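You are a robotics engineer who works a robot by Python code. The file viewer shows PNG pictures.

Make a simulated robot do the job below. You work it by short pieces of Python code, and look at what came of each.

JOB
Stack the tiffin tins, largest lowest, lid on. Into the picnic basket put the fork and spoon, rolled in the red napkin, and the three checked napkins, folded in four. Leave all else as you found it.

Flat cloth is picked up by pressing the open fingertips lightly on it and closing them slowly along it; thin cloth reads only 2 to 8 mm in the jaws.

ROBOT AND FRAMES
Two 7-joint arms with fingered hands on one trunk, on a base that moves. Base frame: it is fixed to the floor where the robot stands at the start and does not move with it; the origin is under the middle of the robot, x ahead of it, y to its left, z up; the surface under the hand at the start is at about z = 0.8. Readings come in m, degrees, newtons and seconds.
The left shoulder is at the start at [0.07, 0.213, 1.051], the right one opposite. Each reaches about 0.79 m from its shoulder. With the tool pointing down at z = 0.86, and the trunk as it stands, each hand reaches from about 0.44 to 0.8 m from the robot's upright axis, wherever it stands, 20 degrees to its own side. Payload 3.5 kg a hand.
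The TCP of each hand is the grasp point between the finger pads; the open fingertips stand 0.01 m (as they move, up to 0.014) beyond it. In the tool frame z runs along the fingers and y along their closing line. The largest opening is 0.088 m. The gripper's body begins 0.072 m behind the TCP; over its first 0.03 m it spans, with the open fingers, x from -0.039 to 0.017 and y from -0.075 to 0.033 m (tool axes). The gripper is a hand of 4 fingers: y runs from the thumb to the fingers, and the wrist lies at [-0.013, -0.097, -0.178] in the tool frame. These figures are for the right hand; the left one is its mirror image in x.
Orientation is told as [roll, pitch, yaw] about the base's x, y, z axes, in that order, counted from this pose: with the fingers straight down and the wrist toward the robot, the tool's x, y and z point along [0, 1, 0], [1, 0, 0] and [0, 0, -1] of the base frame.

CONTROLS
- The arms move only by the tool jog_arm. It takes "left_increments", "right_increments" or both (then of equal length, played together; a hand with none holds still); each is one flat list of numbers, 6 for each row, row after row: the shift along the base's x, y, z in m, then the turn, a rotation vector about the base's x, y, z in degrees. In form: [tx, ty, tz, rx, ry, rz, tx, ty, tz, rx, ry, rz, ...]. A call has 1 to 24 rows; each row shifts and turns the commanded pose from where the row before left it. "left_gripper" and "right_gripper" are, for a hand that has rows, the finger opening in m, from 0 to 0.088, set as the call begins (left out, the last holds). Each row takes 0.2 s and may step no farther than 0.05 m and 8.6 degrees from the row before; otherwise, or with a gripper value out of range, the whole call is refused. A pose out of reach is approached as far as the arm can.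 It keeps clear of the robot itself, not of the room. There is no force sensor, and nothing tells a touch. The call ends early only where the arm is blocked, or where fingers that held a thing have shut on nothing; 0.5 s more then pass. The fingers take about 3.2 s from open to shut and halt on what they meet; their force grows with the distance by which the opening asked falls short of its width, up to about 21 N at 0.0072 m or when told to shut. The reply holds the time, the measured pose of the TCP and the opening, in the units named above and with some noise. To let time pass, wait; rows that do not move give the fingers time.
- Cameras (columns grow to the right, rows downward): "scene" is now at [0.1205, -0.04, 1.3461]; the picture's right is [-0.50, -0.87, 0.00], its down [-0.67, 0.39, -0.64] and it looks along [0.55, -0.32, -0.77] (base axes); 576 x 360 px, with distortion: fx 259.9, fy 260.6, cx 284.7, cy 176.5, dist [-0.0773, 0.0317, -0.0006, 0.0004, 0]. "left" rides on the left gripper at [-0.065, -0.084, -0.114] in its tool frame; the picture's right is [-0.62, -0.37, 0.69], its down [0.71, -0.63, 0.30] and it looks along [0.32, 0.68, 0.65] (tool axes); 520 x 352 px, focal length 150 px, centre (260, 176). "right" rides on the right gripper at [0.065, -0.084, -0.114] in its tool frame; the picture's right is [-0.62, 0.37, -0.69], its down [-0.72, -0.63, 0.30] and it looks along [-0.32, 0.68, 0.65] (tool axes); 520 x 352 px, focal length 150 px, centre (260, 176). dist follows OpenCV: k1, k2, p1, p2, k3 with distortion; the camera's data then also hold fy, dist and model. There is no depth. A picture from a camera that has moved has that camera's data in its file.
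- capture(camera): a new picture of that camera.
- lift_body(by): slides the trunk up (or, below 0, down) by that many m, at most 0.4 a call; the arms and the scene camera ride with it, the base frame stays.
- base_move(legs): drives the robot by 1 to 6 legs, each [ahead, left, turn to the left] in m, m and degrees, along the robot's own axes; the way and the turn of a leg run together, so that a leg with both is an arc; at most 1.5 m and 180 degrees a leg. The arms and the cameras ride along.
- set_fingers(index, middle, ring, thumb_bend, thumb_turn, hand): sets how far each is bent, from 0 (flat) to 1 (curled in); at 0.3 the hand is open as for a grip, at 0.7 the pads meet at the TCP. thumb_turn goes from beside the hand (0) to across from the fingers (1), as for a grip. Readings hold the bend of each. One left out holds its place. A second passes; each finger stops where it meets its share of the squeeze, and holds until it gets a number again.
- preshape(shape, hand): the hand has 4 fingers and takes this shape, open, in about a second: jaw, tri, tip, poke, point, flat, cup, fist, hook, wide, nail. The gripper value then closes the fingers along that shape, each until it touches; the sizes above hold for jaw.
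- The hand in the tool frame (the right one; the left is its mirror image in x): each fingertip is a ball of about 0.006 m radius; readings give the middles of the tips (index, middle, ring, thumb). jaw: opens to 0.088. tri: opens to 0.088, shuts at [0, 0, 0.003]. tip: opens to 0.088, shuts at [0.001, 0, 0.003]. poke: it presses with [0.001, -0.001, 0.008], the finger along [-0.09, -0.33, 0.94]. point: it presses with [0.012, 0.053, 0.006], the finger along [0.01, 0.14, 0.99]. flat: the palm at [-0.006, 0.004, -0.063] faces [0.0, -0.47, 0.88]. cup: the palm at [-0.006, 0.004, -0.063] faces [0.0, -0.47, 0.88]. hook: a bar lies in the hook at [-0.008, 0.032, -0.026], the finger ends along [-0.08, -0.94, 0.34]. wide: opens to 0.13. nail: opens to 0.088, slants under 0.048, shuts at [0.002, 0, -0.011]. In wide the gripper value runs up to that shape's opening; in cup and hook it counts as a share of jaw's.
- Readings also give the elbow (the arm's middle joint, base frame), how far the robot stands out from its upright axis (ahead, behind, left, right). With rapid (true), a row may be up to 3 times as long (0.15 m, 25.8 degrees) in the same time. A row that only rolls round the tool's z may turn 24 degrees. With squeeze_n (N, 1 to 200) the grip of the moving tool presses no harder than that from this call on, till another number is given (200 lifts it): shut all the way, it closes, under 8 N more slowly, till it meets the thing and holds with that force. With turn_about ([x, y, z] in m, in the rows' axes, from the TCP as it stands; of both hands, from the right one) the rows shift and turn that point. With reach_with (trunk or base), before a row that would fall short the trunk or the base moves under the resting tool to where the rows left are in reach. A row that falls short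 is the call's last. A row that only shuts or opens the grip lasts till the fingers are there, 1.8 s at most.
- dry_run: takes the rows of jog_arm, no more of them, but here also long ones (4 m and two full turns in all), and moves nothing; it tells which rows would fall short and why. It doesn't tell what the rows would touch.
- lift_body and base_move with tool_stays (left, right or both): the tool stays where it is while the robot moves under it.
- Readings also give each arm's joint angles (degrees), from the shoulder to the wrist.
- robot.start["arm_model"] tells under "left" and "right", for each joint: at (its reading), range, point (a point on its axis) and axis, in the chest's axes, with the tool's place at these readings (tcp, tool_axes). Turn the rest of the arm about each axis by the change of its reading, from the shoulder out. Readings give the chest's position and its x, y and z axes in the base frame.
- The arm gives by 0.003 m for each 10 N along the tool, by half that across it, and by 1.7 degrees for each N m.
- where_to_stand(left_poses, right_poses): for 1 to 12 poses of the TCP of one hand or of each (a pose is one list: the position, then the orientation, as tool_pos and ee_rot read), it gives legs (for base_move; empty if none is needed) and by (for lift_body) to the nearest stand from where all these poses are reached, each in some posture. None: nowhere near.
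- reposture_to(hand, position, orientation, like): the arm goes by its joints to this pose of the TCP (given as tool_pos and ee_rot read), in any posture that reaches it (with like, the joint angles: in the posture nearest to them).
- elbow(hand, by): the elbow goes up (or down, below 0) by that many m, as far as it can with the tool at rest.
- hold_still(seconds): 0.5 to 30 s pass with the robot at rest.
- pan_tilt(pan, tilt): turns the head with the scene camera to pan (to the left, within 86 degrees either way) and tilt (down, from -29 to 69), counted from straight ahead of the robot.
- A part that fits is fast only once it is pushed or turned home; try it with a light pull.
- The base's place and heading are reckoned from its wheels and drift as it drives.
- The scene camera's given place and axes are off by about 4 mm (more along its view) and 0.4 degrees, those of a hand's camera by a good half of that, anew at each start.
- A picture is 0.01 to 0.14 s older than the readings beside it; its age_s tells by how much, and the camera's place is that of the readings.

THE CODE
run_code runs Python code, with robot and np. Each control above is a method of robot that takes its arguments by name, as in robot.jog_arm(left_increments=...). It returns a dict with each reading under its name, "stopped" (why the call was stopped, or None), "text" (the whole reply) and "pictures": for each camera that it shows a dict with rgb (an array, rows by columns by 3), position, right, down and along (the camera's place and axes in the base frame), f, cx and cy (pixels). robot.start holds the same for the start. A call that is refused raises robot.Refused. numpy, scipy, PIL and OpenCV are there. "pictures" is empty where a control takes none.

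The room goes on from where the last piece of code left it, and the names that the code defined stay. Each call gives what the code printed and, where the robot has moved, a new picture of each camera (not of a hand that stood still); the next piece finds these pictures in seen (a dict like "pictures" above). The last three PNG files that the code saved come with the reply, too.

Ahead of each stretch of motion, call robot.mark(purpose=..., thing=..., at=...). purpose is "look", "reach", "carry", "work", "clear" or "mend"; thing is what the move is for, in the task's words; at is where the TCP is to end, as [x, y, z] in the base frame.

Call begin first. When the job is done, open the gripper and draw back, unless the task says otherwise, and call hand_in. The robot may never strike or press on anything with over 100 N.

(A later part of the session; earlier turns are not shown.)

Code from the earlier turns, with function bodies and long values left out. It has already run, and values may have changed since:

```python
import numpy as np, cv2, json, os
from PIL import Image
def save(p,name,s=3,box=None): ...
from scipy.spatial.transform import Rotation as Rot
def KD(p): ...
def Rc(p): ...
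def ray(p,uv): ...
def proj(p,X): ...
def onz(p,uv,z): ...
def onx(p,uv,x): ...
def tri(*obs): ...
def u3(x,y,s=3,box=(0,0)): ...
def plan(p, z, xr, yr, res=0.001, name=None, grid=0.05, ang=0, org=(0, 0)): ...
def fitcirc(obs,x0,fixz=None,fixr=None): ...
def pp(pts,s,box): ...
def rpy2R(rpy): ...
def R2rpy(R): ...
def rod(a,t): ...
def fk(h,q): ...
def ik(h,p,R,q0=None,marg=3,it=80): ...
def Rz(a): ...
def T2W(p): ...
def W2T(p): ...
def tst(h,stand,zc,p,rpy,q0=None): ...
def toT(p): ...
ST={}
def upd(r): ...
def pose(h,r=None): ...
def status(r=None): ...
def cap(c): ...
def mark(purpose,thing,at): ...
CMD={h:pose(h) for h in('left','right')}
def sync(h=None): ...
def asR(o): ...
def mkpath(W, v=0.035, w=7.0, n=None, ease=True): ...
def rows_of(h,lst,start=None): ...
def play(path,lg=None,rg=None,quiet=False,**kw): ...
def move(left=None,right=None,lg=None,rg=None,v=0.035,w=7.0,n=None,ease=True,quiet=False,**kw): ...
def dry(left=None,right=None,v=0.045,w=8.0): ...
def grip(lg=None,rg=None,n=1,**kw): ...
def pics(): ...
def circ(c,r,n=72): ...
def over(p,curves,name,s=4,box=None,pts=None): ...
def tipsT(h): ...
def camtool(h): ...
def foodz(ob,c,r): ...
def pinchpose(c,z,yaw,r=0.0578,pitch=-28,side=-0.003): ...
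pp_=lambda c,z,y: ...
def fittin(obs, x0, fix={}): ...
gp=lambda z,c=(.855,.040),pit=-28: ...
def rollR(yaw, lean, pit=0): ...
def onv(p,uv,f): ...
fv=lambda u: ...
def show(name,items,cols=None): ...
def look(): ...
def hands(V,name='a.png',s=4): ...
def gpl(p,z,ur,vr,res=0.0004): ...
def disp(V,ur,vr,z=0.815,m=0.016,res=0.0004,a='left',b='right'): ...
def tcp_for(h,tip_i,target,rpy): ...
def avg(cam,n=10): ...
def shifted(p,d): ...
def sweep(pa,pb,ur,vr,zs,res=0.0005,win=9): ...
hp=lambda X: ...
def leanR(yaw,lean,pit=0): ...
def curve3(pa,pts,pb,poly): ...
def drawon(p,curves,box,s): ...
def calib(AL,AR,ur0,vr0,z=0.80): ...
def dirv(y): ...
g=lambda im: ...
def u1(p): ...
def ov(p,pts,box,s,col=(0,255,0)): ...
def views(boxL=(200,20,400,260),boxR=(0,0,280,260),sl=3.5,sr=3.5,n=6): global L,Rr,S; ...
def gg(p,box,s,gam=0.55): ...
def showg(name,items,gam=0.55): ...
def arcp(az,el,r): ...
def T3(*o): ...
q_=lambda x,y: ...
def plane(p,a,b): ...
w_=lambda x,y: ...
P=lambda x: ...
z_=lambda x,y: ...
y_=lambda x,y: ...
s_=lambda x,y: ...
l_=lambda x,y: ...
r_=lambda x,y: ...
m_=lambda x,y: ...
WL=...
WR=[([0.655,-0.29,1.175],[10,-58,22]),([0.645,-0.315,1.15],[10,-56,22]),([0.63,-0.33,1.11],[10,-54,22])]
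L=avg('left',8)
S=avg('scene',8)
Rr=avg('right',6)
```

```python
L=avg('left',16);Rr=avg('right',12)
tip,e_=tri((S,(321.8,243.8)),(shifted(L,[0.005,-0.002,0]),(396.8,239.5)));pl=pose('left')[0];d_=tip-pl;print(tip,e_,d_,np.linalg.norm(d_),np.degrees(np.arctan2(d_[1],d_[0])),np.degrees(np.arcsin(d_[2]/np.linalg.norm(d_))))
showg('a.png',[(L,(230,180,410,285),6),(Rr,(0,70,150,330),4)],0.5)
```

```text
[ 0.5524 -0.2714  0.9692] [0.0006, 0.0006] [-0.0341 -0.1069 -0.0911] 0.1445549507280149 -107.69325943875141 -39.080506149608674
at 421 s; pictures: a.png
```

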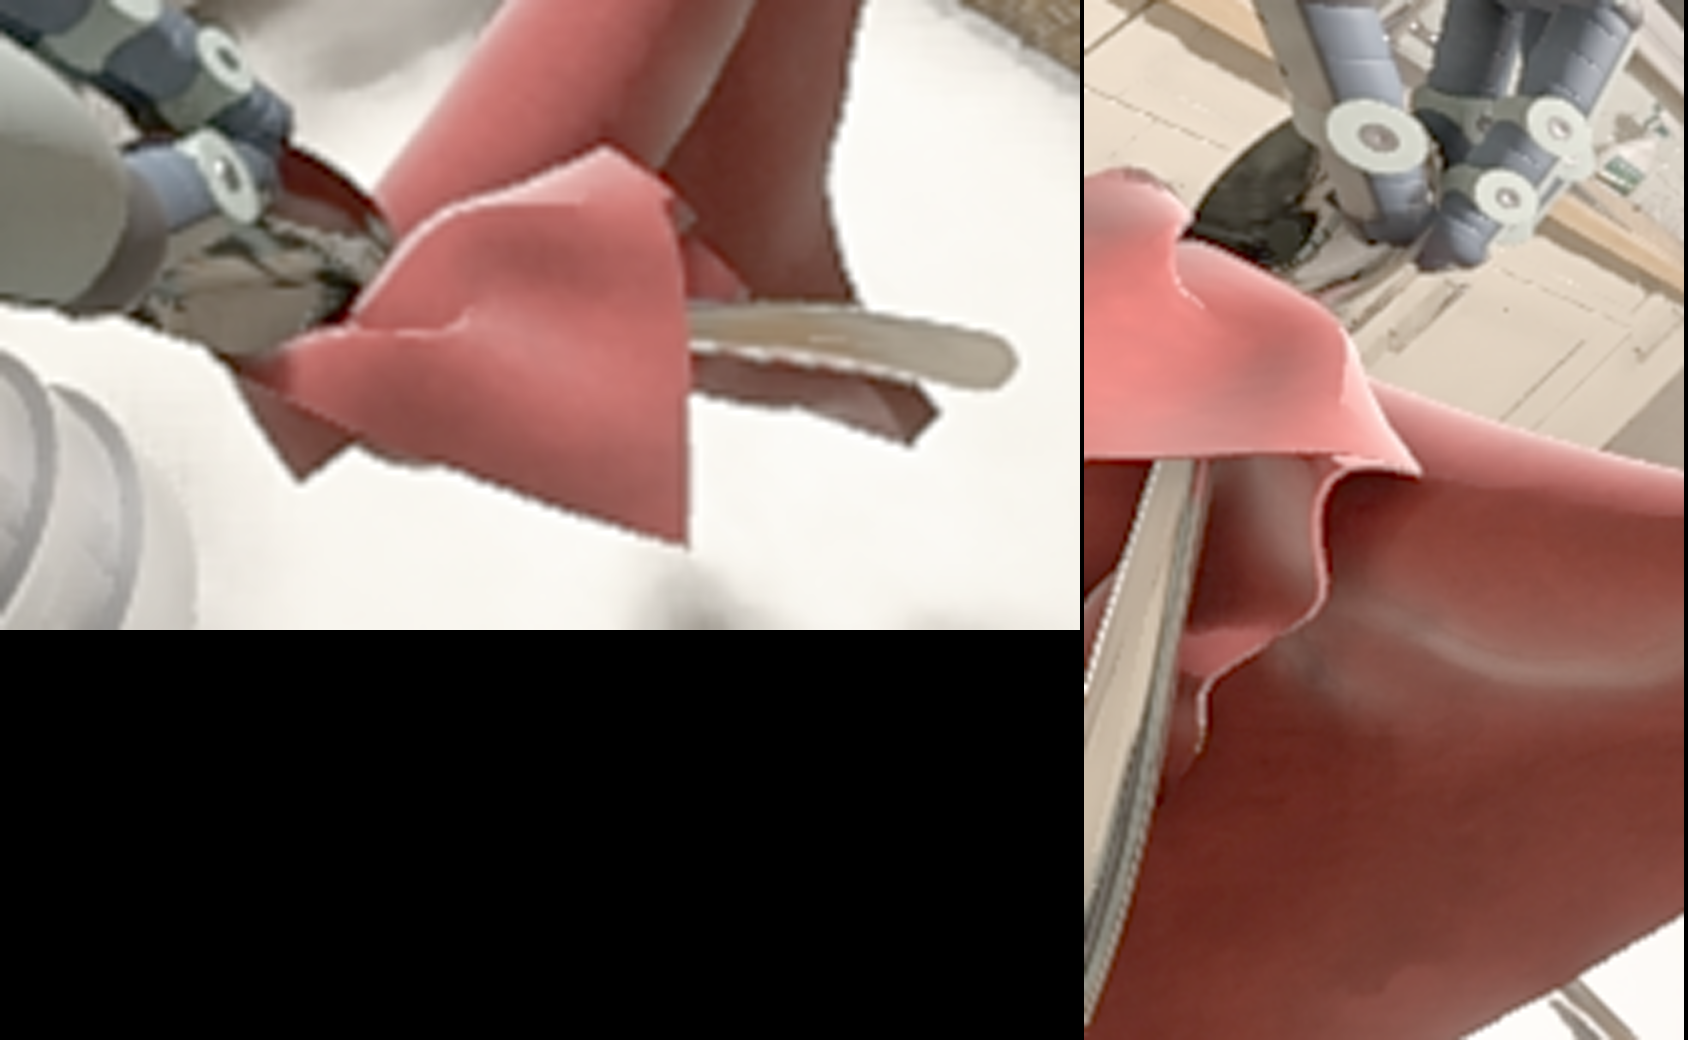

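```python
WL=[([0.59,-0.16,1.07],leanR(8,36,-15)),([0.595,-0.15,1.08],leanR(15,46,-15))]
WR=[([0.615,-0.345,1.06],[10,-50,22]),([0.60,-0.385,1.015],[10,-45,22])]
for a,b in zip(WL,WR): print(np.linalg.norm(np.array(a[0])-b[0]))
dry(left=WL,right=WR)
mark('mend','red napkin',WR[-1][0])
move(left=WL,right=WR,v=0.014,w=4,squeeze_n=20)
print(ST['left_fingertips'],ST['right_fingertips'])
L=avg('left',8);S=avg('scene',8);Rr=avg('right',6)
showg('a.png',[(L,(200,40,480,320),3.4),(S,(250,140,400,270),6.5)],0.5);status()
```

```text
0.18694919095839915
0.24387496796514402
every row is in reach
left fingertips at the last pose, as now bent (base frame): [[0.562, -0.259, 1.082], [0.565, -0.252, 1.073], [0.561, -0.238, 1.062], [0.556, -0.253, 1.077]]
right fingertips at the last pose, as now bent (base frame): [[0.522, -0.48, 1.014], [0.528, -0.492, 1.011], [0.529, -0.507, 1.012], [0.522, -0.485, 1.01]]
left rows 10 at [ 0.5968 -0.15    1.0807] [-46.8 -10.2  25.9] w 0.0 err [1.8 0.  0.7] 0.2 t 423.8
right rows 10 at [ 0.6011 -0.3848  1.0154] [ 10.3 -44.8  22. ] w 0.0 err [1.1 0.2 0.4] 0.4 t 423.8
[[-0.0057, 0.0005, 0.0029], [0.0062, 0.0041, 0.0061], [0.0242, 0.0014, 0.0017], [0.0028, -0.0042, 0.0008]] [[0.0052, -0.0011, 0.0017], [-0.0088, -0.0008, 0.0036], [-0.0226, -0.0023, -0.0003], [-0.0012, -0.0038, 0.003]]
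t 423.8 stopped None base [ 0.0771 -0.2227] 0.0 zc 1.1691
  left [ 0.5968 -0.15    1.0807] [-46.8 -10.2  25.9] w 0.0 jaw q [135.7, 33.6, 50.7, 132.0, 41.9, 42.4, 36.2] elb [0.34 0.13 1.34]
  right [ 0.6011 -0.3848  1.0154] [ 10.3 -44.8  22. ] w 0.0 jaw q [127.0, 45.1, 4.8, 125.8, -54.8, 27.2, -85.4] elb [ 0.33 -0.64  1.27]
at 424 s; pictures: scene, right, left, a.png
```

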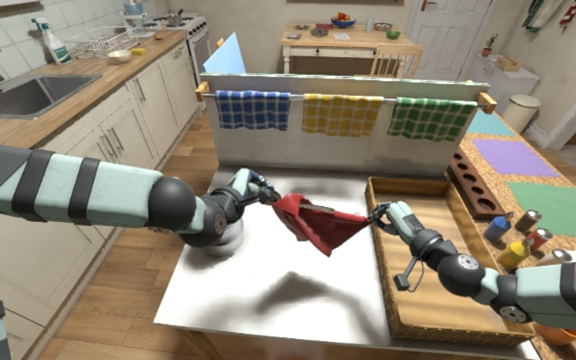

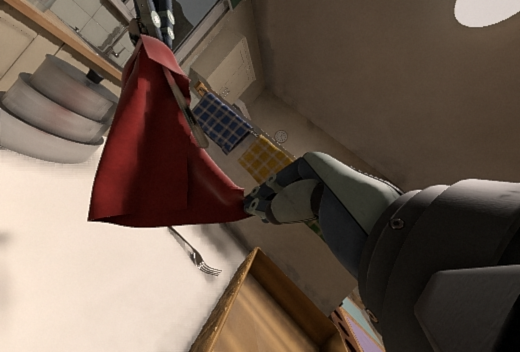

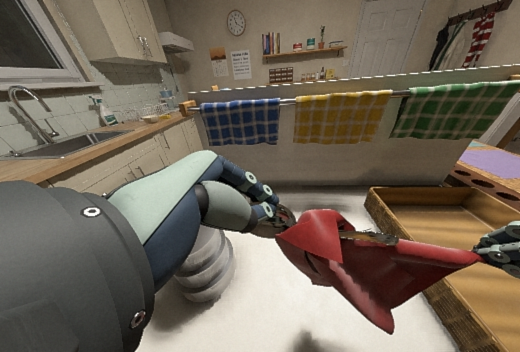

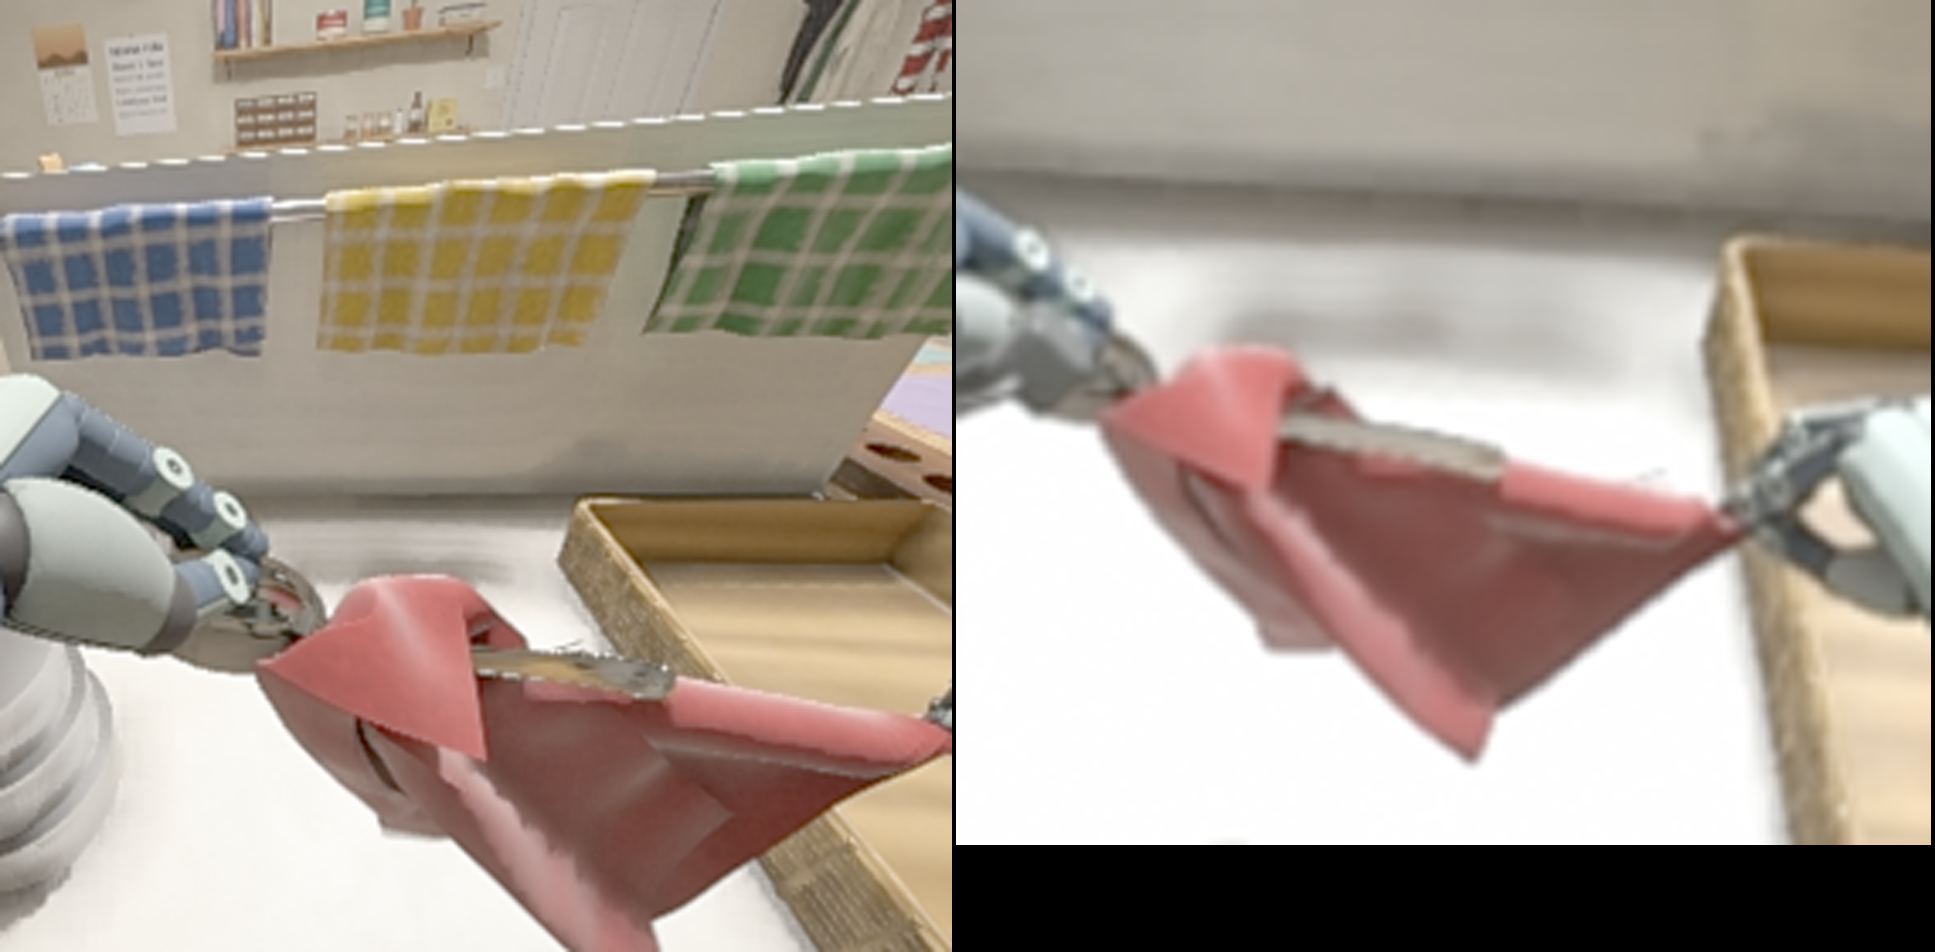

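```python
WL=[([0.595,-0.095,1.11],leanR(15,56,-15))]
WR=[([0.605,-0.445,1.085],[10,-50,22])]
for a,b in zip(WL,WR): print(np.linalg.norm(np.array(a[0])-b[0]))
dry(left=WL+[([0.595,-0.06,1.125],leanR(15,62,-15))],right=WR+[([0.61,-0.50,1.135],[10,-54,22])])
mark('mend','red napkin',WR[-1][0])
move(left=WL,right=WR,v=0.014,w=4,squeeze_n=20)
print(ST['left_fingertips'],ST['right_fingertips'])
L=avg('left',6);S=avg('scene',6)
showg('a.png',[(L,(220,100,500,340),3.4),(S,(220,130,420,270),4.8)],0.5);status()
```

```text
0.351034186369362
every row is in reach
left fingertips at the last pose, as now bent (base frame): [[0.578, -0.17, 1.129], [0.581, -0.166, 1.118], [0.578, -0.155, 1.104], [0.572, -0.166, 1.122]]
right fingertips at the last pose, as now bent (base frame): [[0.512, -0.594, 1.134], [0.518, -0.607, 1.132], [0.519, -0.621, 1.132], [0.513, -0.6, 1.131]]
left rows 8 at [ 0.5959 -0.0967  1.11  ] [-57.1  -8.   27.2] w 0.0 err [ 0.9 -1.7 -0. ] 0.5 t 426.8
right rows 8 at [ 0.6061 -0.4435  1.0863] [ 10.1 -49.9  22.4] w 0.0 err [1.1 1.5 1.3] 0.5 t 426.8
[[-0.0057, 0.0005, 0.0029], [0.0064, 0.0038, 0.005], [0.0244, 0.0014, 0.0021], [0.0021, -0.0051, 0.0007]] [[0.0051, -0.0012, 0.0032], [-0.0092, -0.0001, 0.0039], [-0.0226, -0.0023, -0.0003], [-0.0012, -0.0038, 0.003]]
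t 426.8 stopped None base [ 0.0771 -0.2227] 0.0 zc 1.1693
  left [ 0.5959 -0.0967  1.11  ] [-57.1  -8.   27.2] w 0.0 jaw q [136.3, 56.9, 48.2, 134.9, 26.3, 39.0, 14.4] elb [0.29 0.23 1.29]
  right [ 0.6061 -0.4435  1.0863] [ 10.1 -49.9  22.4] w 0.0 jaw q [147.6, 50.9, -8.5, 124.1, -51.2, 15.0, -77.7] elb [ 0.27 -0.67  1.31]
at 427 s; pictures: scene, right, left, a.png
```

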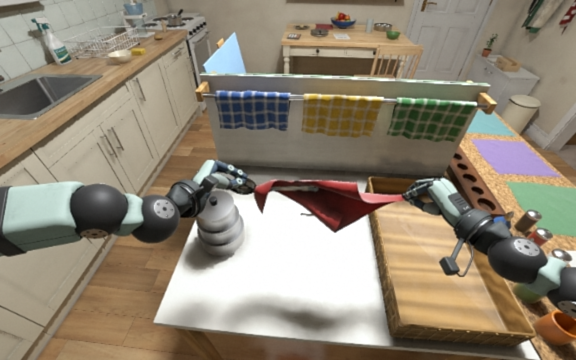

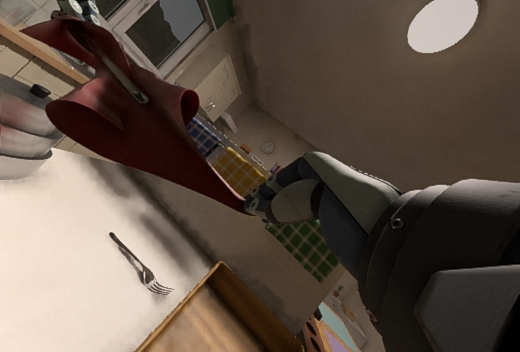

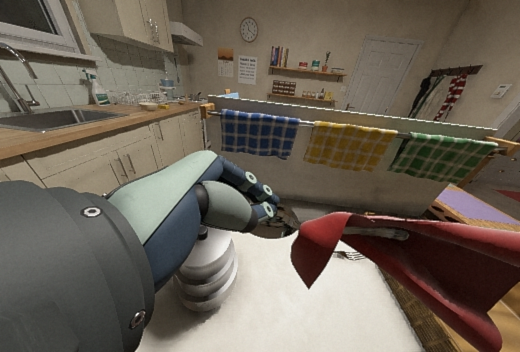

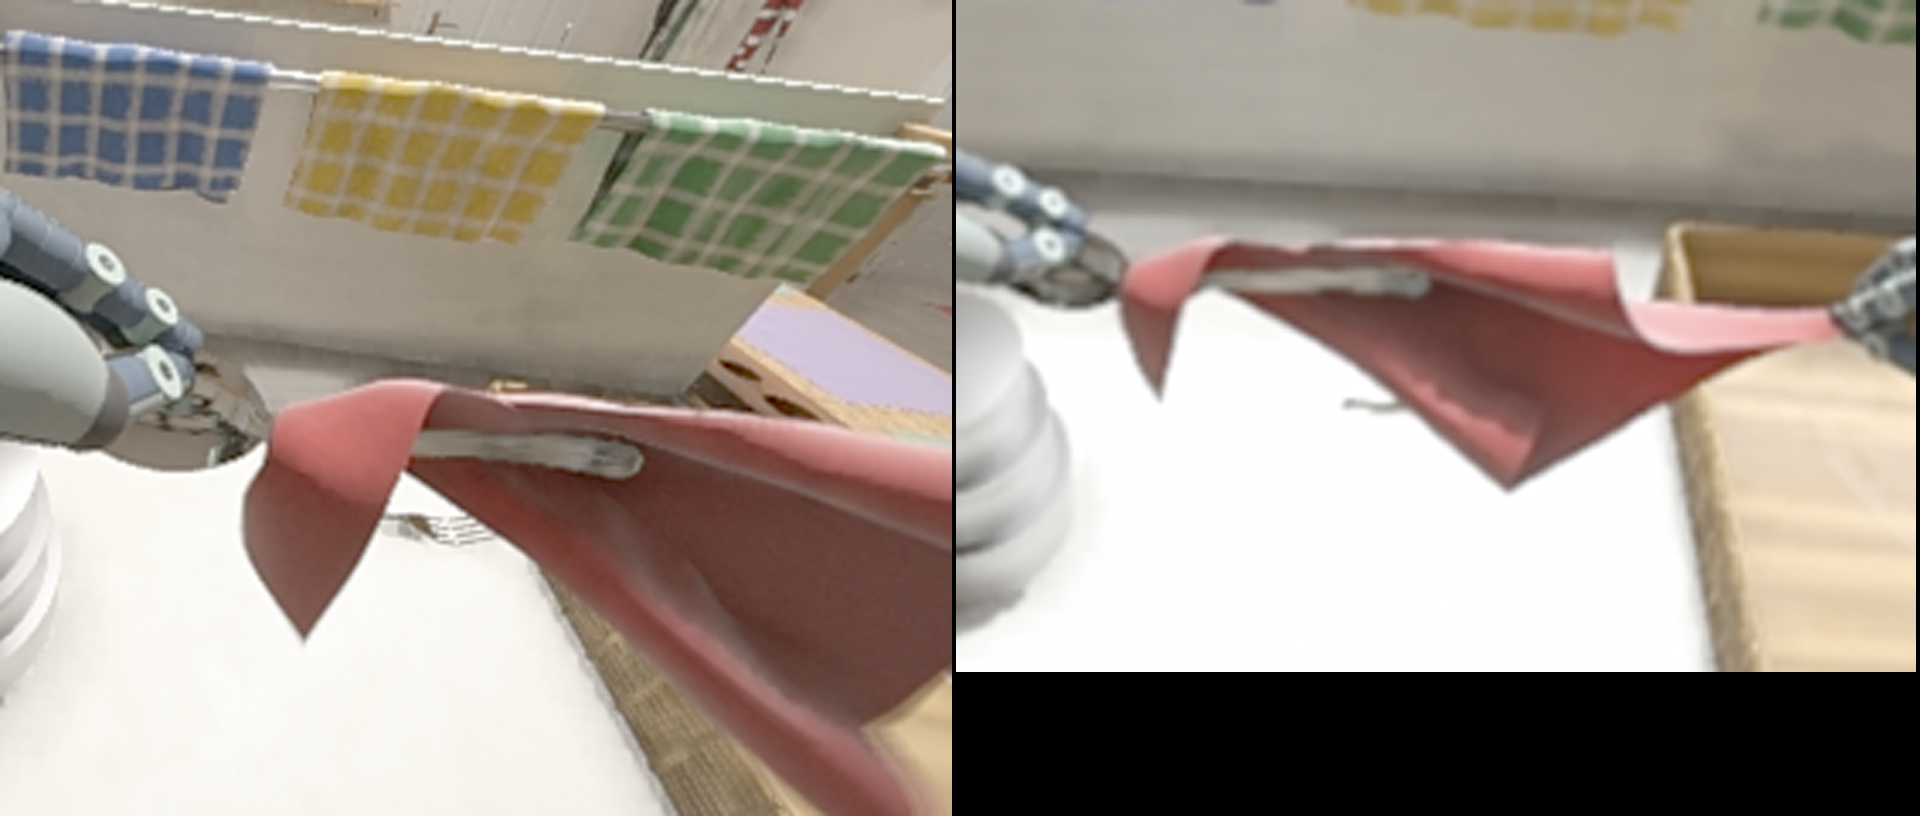

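```python
WL=[([0.595,-0.075,1.115],leanR(15,59,-15))]
WR=[([0.605,-0.465,1.105],[10,-52,22])]
mark('mend','red napkin',WR[-1][0])
move(left=WL,right=WR,n=6,squeeze_n=20)
print(ST['left_fingertips'],ST['right_fingertips'])
L=avg('left',6);S=avg('scene',6)
showg('a.png',[(L,(220,100,500,340),3.4),(S,(220,130,420,270),4.8)],0.5)
```

```text
left rows 6 at [ 0.5966 -0.0749  1.1157] [-59.7  -7.7  27.7] w 0.0 err [1.6 0.1 0.7] 0.3 t 428.6
right rows 6 at [ 0.6056 -0.4647  1.1061] [  9.9 -52.1  22.5] w 0.0 err [0.6 0.3 1.1] 0.4 t 428.6
[[-0.0057, 0.0005, 0.0029], [0.0064, 0.0038, 0.005], [0.0244, 0.0013, 0.0011], [0.0026, -0.0051, 0.0007]] [[0.0057, -0.0001, 0.0019], [-0.0092, -0.0001, 0.0039], [-0.0226, -0.0023, -0.0003], [-0.0012, -0.0038, 0.003]]
at 429 s; pictures: scene, right, left, a.png
```

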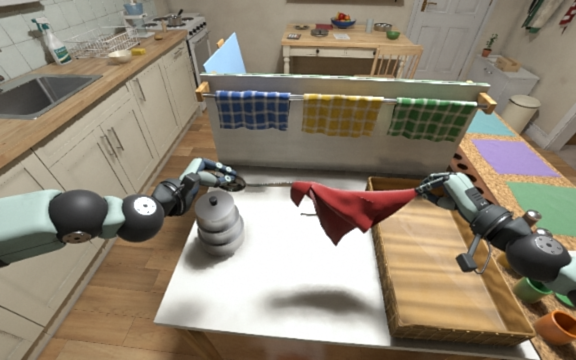

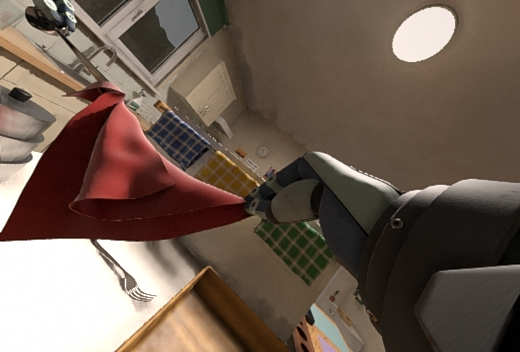

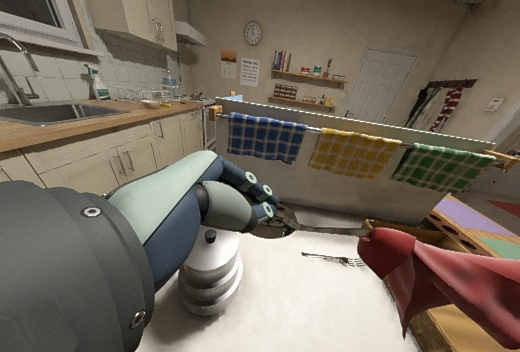

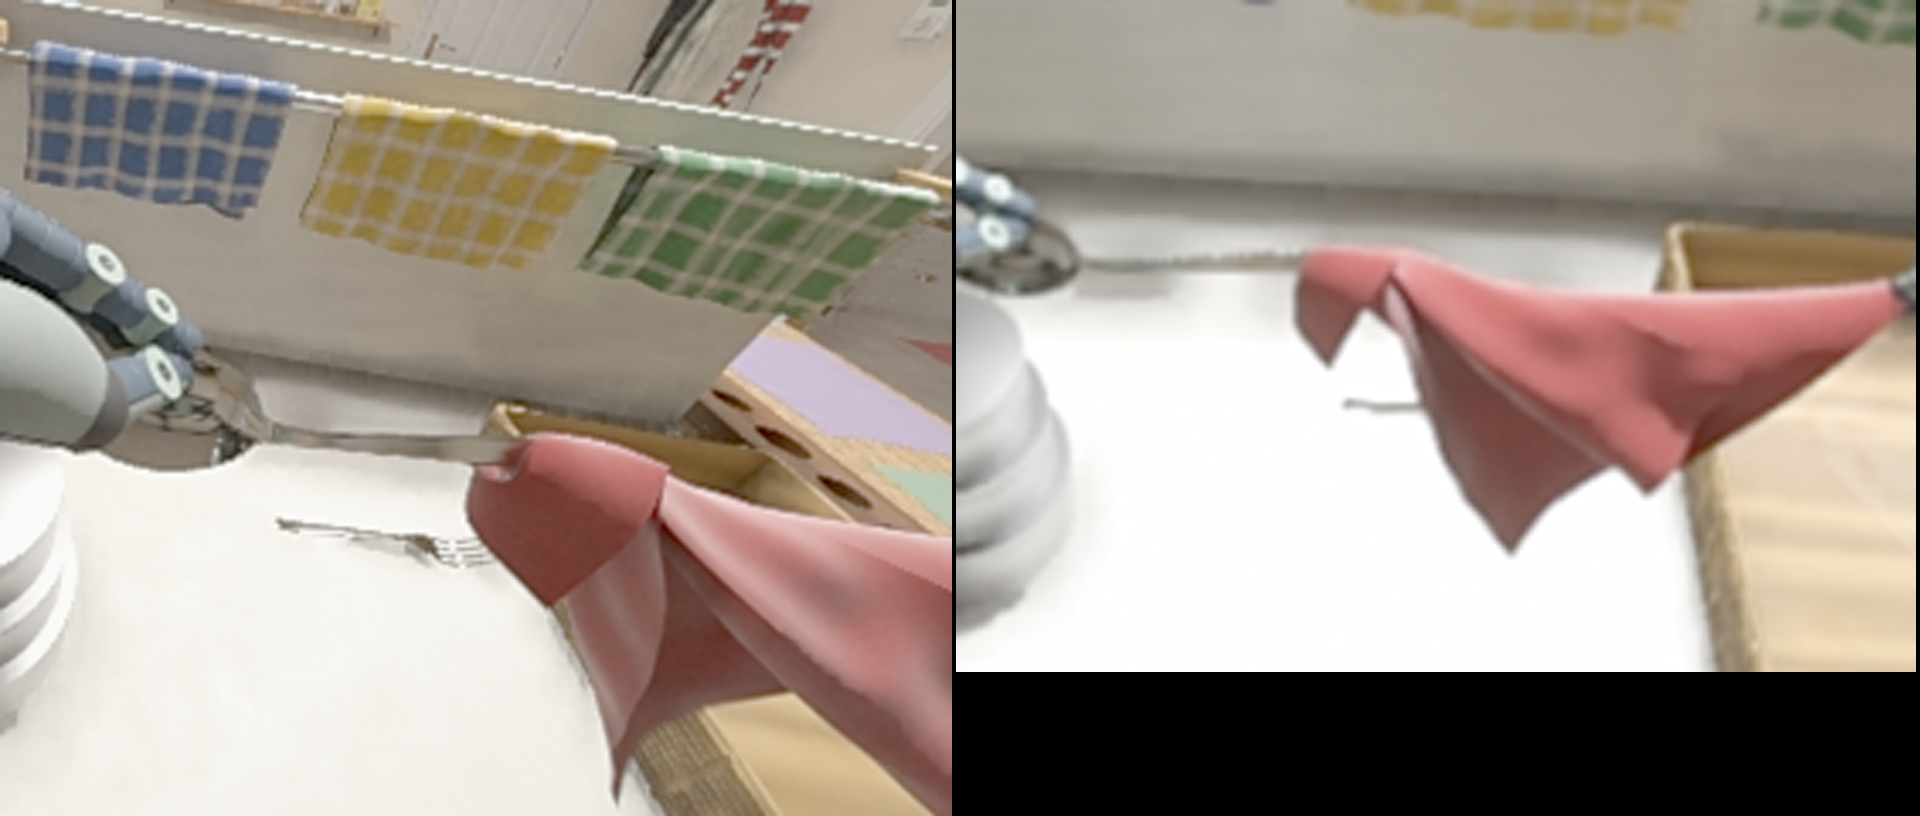

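```python
WL=[([0.595,-0.045,1.125],leanR(15,64,-15))]
WR=[([0.61,-0.505,1.16],[10,-56,22])]
dry(left=WL,right=WR)
mark('mend','red napkin',WR[-1][0])
move(left=WL,right=WR,n=8,squeeze_n=20)
L=avg('left',6);S=avg('scene',6)
showg('a.png',[(L,(220,100,500,340),3.4),(S,(200,130,480,290),3.4)],0.5)
```

```text
every row is in reach
left fingertips at the last pose, as now bent (base frame): [[0.581, -0.155, 1.129], [0.584, -0.151, 1.119], [0.579, -0.14, 1.104], [0.574, -0.151, 1.122]]
right fingertips at the last pose, as now bent (base frame): [[0.511, -0.6, 1.159], [0.518, -0.612, 1.158], [0.519, -0.626, 1.157], [0.512, -0.605, 1.156]]
left rows 8 at [ 0.5971 -0.0463  1.1251] [-64.9  -6.6  28.5] w 0.0 err [ 2.1 -1.3  0.1] 0.2 t 431.9
right rows 8 at [ 0.6112 -0.5033  1.1612] [ 10.1 -55.9  22.5] w 0.0 err [1.2 1.7 1.2] 0.6 t 431.9
at 432 s; pictures: scene, right, left, a.png
```

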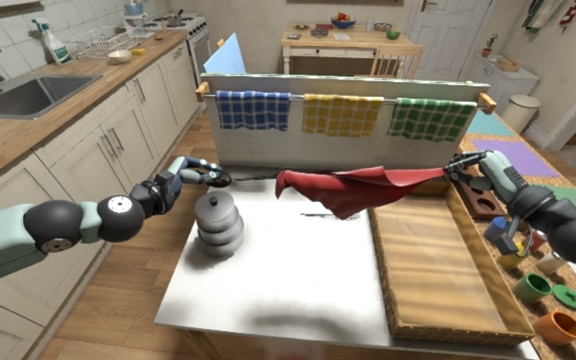

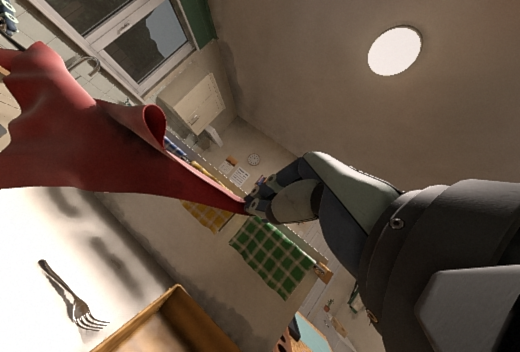

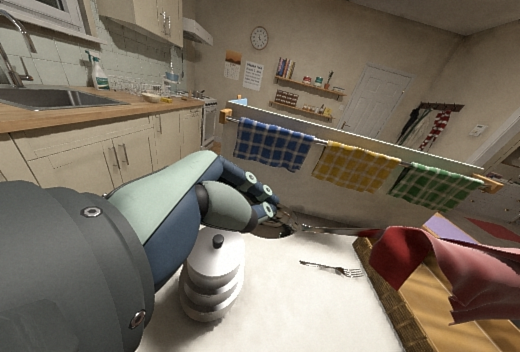

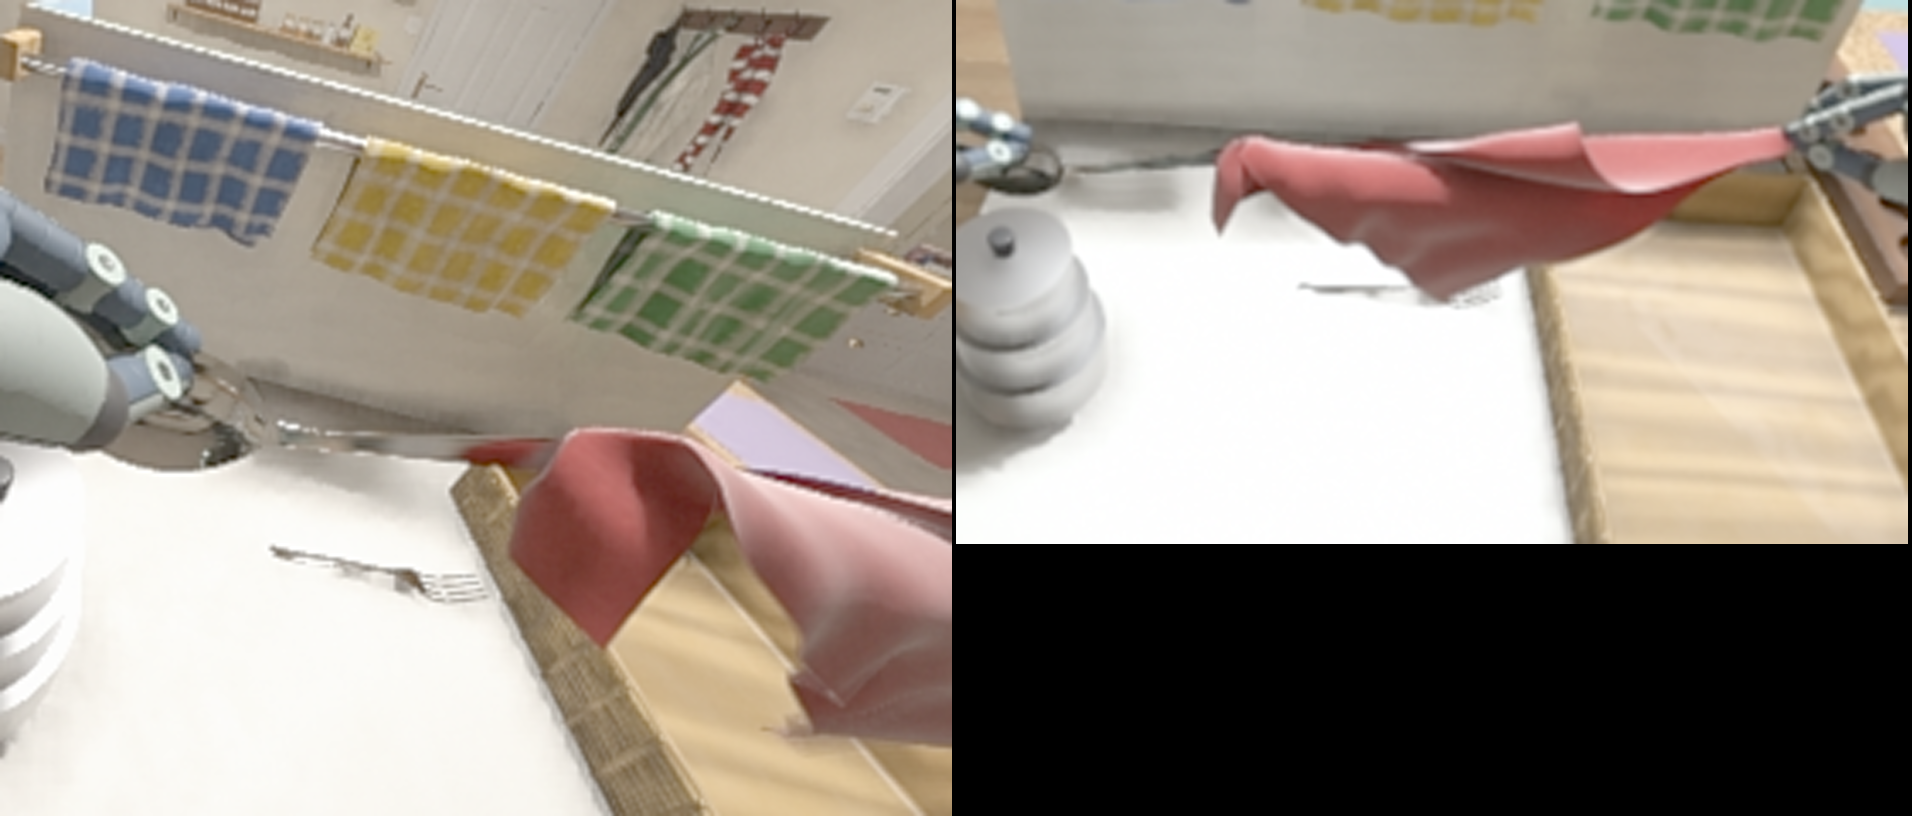

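```python
pl,Rl=CMD['left']
Rn=Rot.from_rotvec(np.radians(-15)*np.array([0,1,0.])).as_matrix()@Rl
WL=[(pl+[0,0.022,0],Rn)]
dry(left=WL)
mark('mend','spoon',WL[-1][0])
move(left=WL,n=6,squeeze_n=20)
L=avg('left',6);S=avg('scene',6)
showg('a.png',[(L,(220,100,500,340),3.4),(S,(180,130,480,290),3.2)],0.5);status()
```

```text
every row is in reach
left fingertips at the last pose, as now bent (base frame): [[0.584, -0.133, 1.13], [0.59, -0.131, 1.121], [0.59, -0.12, 1.103], [0.579, -0.13, 1.121]]
left rows 6 at [ 0.5973 -0.0245  1.1251] [-72.2 -19.6  30.4] w 0.0 err [ 2.3 -1.5  0.1] 0.2 t 437.9
t 437.9 stopped None base [ 0.0771 -0.2227] 0.0 zc 1.1702
  left [ 0.5973 -0.0245  1.1251] [-72.2 -19.6  30.4] w 0.0 jaw q [124.3, 80.5, 40.7, 133.9, -17.2, 31.0, -33.1] elb [0.22 0.28 1.19]
  right [ 0.611  -0.5048  1.1615] [  9.9 -55.9  22.5] w 0.0 jaw q [161.9, 48.8, -21.6, 116.5, -56.6, 4.9, -66.5] elb [ 0.23 -0.67  1.34]
at 438 s; pictures: scene, left, a.png
```

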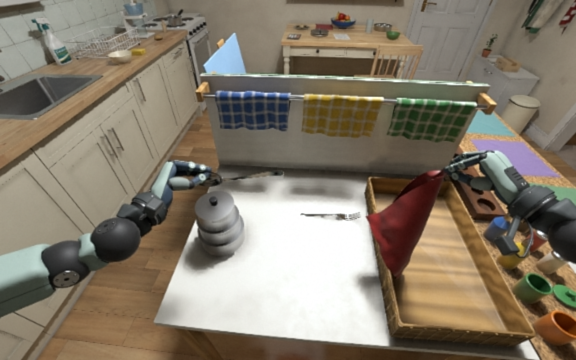

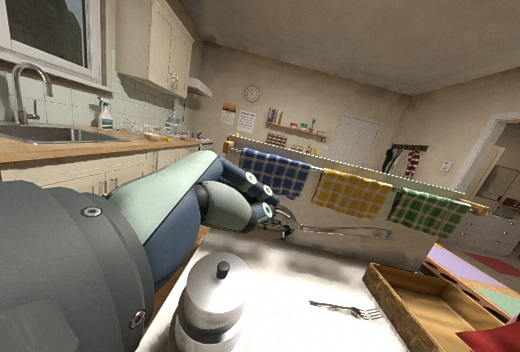

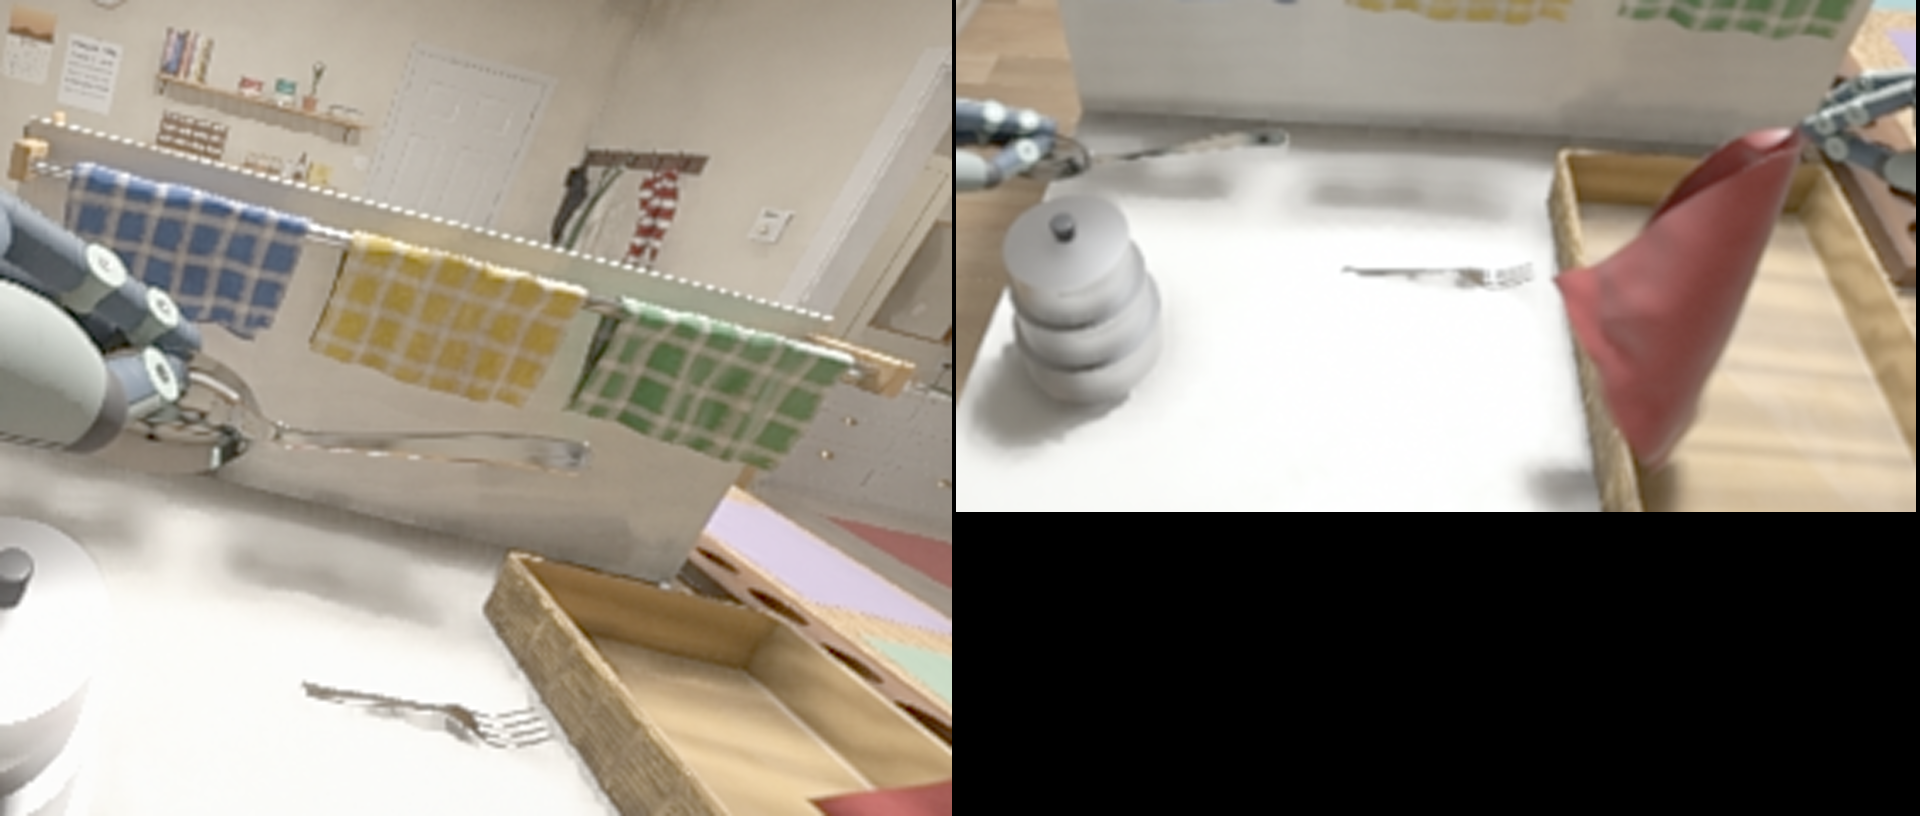

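```python
S=avg('scene',20);L=avg('left',16)
showg('a.png',[(L,(235,190,405,255),6),(S,(200,160,295,195),9)],0.6)
im=plan(u1(S),0.808,(0.70,0.84),(-0.46,-0.16),0.0003,None,grid=0.02);Image.fromarray((255*(im/255.)**2.5).astype('u1')).save('b.png')
```

```text
at 442 s; pictures: a.png, b.png
```

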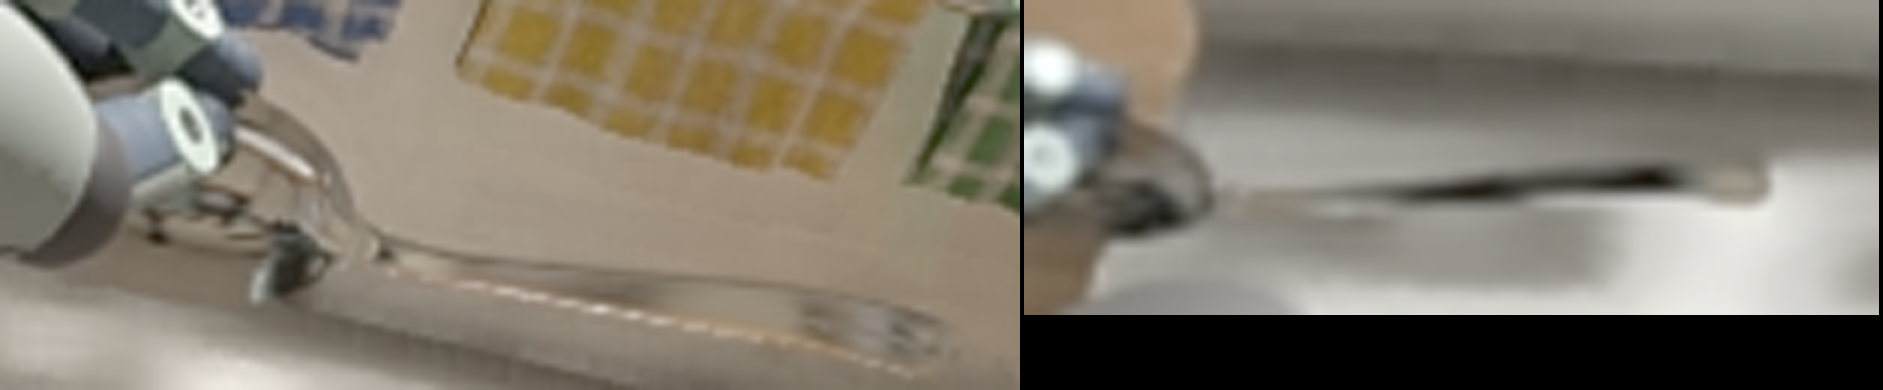

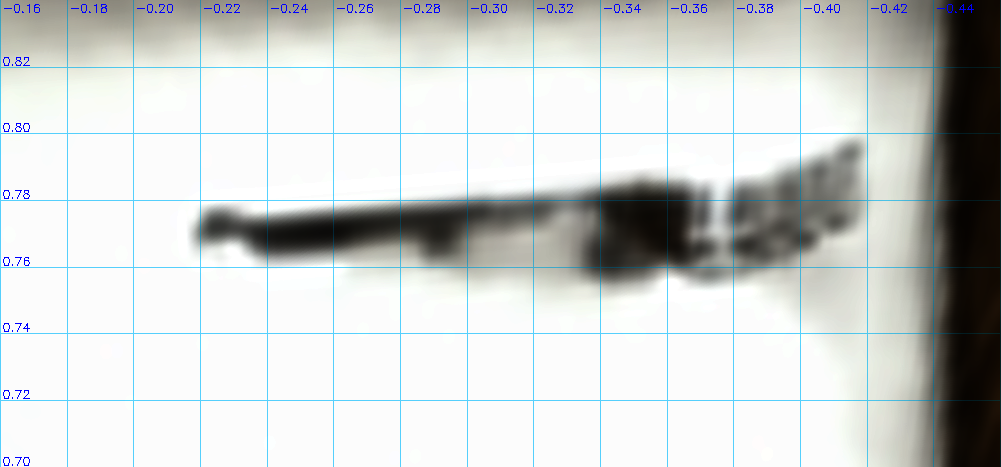

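```python
Ls=shifted(L,[0.006,-0.002,0]);pl,Rl=pose('left');pl=pl+[0.006,-0.002,0]
tip,e1=T3((Ls,(392.5,247.5)),(S,(282.7,180.2)));nk,e2=T3((Ls,(297.5,231.7)),(S,(221.2,181.7)))
tip_t=(tip-pl)@Rl;nk_t=(nk-pl)@Rl;print(tip,e1,nk,e2,tip_t,nk_t,np.linalg.norm(tip_t))
for yaw,lean,pit in((5,10,12),(5,20,12),(5,28,12),(0,20,12),(10,20,15)):
    R_=leanR(yaw,lean,pit);p_=np.array([0.715,-0.17,0.838])
    print(yaw,lean,pit,'tip',R_@tip_t,'neck',R_@nk_t,'normal',-R_[:,1],'wrist',p_+R_@[0.013,-0.097,-0.178],tst('left',(0.077,-0.223),1.17,p_,R2rpy(R_),[100,10,40,70,20,0,20])[:2])
```

```text
[ 0.6105 -0.177   1.1057] [0.0014, 0.0014] [ 0.5822 -0.055   1.1168] [0.0024, 0.0024] [-0.0458 -0.0724  0.1254] [-0.0072 -0.0335  0.0122] 0.15187950691728894
5 10 12 tip [-0.091  -0.072  -0.0981] neck [-0.0345 -0.011  -0.0037] normal [-0.9776 -0.0493  0.2048] wrist [ 0.6533 -0.1287  1.0271] (array([101.,  -3.,  28.,  57.,  22., -16.,  -2.]), 0.0001)
5 20 12 tip [-0.0896 -0.088  -0.0855] neck [-0.0344 -0.0115 -0.0022] normal [-0.9806 -0.0144  0.1954] wrist [ 0.6505 -0.0967  1.0161] (array([100.,   4.,  31.,  61.,  13., -13.,  -3.]), 0.0001)
5 28 12 tip [-0.0886 -0.099  -0.0736] neck [-0.0344 -0.0118 -0.001 ] normal [-0.9829  0.012   0.1836] wrist [ 0.6484 -0.0727  1.0034] (array([ 98.,  10.,  33.,  62.,   5., -12.,  -3.]), 0.0001)
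0 20 12 tip [-0.0969 -0.0798 -0.0855] neck [-0.0353 -0.0085 -0.0022] normal [-0.9781  0.0711  0.1954] wrist [ 0.6571 -0.0913  1.0161] (array([ 99.,   4.,  30.,  58.,  10., -16.,  -6.]), 0.0001)
10 20 15 tip [-0.0873 -0.0946 -0.0806] neck [-0.0336 -0.0139 -0.0005] normal [-0.9666 -0.0806  0.2432] wrist [ 0.6543 -0.0999  1.0187] (array([ 99.,   4.,  32.,  59.,  16., -15.,   1.]), 0.0001)
at 442 s; pictures: none, as the robot has not moved
```

```python
tip_t=np.array([-0.050,-0.069,0.121])
def piv(R_,dz):
    best=None
    for ph in np.arange(0,90,0.25):
        t_=R_@Rot.from_euler('y',-ph,degrees=True).apply(tip_t)
        if best is None or abs(t_[2]-dz)<best[0]: best=(abs(t_[2]-dz),ph,t_)
    return best[1:]
for yaw in(15,22,28):
    R_=leanR(yaw,24,8);print(yaw,R_@tip_t,piv(R_,-0.022))
Rd=leanR(24,24,8)
pf=np.array([0.724,-0.158,0.829]);tipw=pf+piv(Rd,-0.022)[1];print('tip end',tipw)
path=[tipw-Rd@tip_t]+[tipw-piv(Rd,dz)[1] for dz in(-0.06,-0.04,-0.022)];print(path)
for p_ in path: print('wrist',p_+Rd@[0.013,-0.097,-0.178],'cam',p_+Rd@[-0.065,-0.084,-0.114],'body',p_+Rd@[0.039,-0.04,-0.09])
WL=[([0.66,-0.12,1.06],leanR(20,45,-10)),(path[0]+[0,0,0.04],Rd)]+[(p_,Rd) for p_ in path]
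dry(left=WL)
```

```text
15 [-0.0588 -0.1095 -0.0804] (np.float64(29.75), array([-0.045 , -0.1393, -0.0217]))
22 [-0.0451 -0.1158 -0.0804] (np.float64(29.75), array([-0.0277, -0.1438, -0.0217]))
28 [-0.0327 -0.1199 -0.0804] (np.float64(29.75), array([-0.0125, -0.1459, -0.0217]))
tip end [ 0.7014 -0.3026  0.8073]
[array([ 0.7424, -0.1853,  0.8876]), array([ 0.7344, -0.1715,  0.8675]), array([ 0.7283, -0.1627,  0.8473]), array([ 0.724, -0.158,  0.829])]
wrist [ 0.641  -0.1329  1.0557] cam [ 0.6844 -0.2206  1.0279] body [ 0.6875 -0.1286  0.9583]
wrist [ 0.633  -0.1192  1.0355] cam [ 0.6764 -0.2069  1.0077] body [ 0.6795 -0.1148  0.9381]
wrist [ 0.627  -0.1104  1.0154] cam [ 0.6703 -0.1981  0.9876] body [ 0.6734 -0.106   0.918 ]
wrist [ 0.6227 -0.1056  0.9971] cam [ 0.666  -0.1933  0.9692] body [ 0.6691 -0.1013  0.8996]
every row is in reach
left fingertips at the last pose, as now bent (base frame): [[0.687, -0.289, 0.829], [0.688, -0.278, 0.82], [0.684, -0.264, 0.818], [0.68, -0.282, 0.827]]
at 445 s; pictures: scene
```

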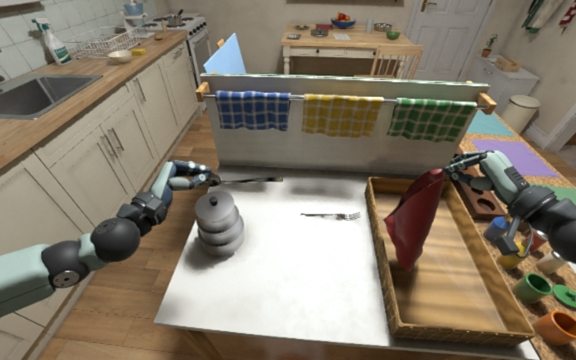

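```python
Rd=leanR(33,24,8)
pf=np.array([0.724,-0.158,0.829]);tipw=pf+piv(Rd,-0.022)[1]
path=[tipw-Rd@tip_t]+[tipw-piv(Rd,dz)[1] for dz in(-0.06,-0.04,-0.022)];print(tipw,path)
WL=[([0.665,-0.125,1.07],leanR(24,48,-12)),(path[0]+[-0.005,0,0.05],Rd)]
dry(left=WL+[(p_,Rd) for p_ in path])
mark('carry','spoon',pf)
move(left=WL,v=0.03,w=6,squeeze_n=20)
L=avg('left',6);S=avg('scene',8)
showg('a.png',[(L,(200,100,440,300),4),(S,(230,160,380,250),6.4)],0.7);status()
```

```text
[ 0.7243 -0.3044  0.8073] [array([ 0.7464, -0.1821,  0.8876]), array([ 0.7364, -0.1697,  0.8675]), array([ 0.729 , -0.162 ,  0.8473]), array([ 0.724, -0.158,  0.829])]
every row is in reach
left fingertips at the last pose, as now bent (base frame): [[0.688, -0.289, 0.829], [0.687, -0.278, 0.82], [0.681, -0.264, 0.818], [0.68, -0.283, 0.827]]
left rows 11 at [ 0.7425 -0.1841  0.938 ] [-24.2   7.3  29.9] w 0.0 err [ 1.1 -2.   0.4] 0.2 t 447.6
t 447.6 stopped None base [ 0.0771 -0.2227] 0.0 zc 1.17
  left [ 0.7425 -0.1841  0.938 ] [-24.2   7.3  29.9] w 0.0 jaw q [108.7, 5.3, 49.7, 68.3, 43.2, 2.6, 18.5] elb [ 0.43 -0.01  1.25]
  right [ 0.6109 -0.5057  1.1611] [ 10.  -56.   22.5] w 0.0 jaw q [162.3, 48.7, -22.0, 116.9, -56.6, 5.0, -66.6] elb [ 0.23 -0.67  1.34]
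at 448 s; pictures: scene, left, a.png
```

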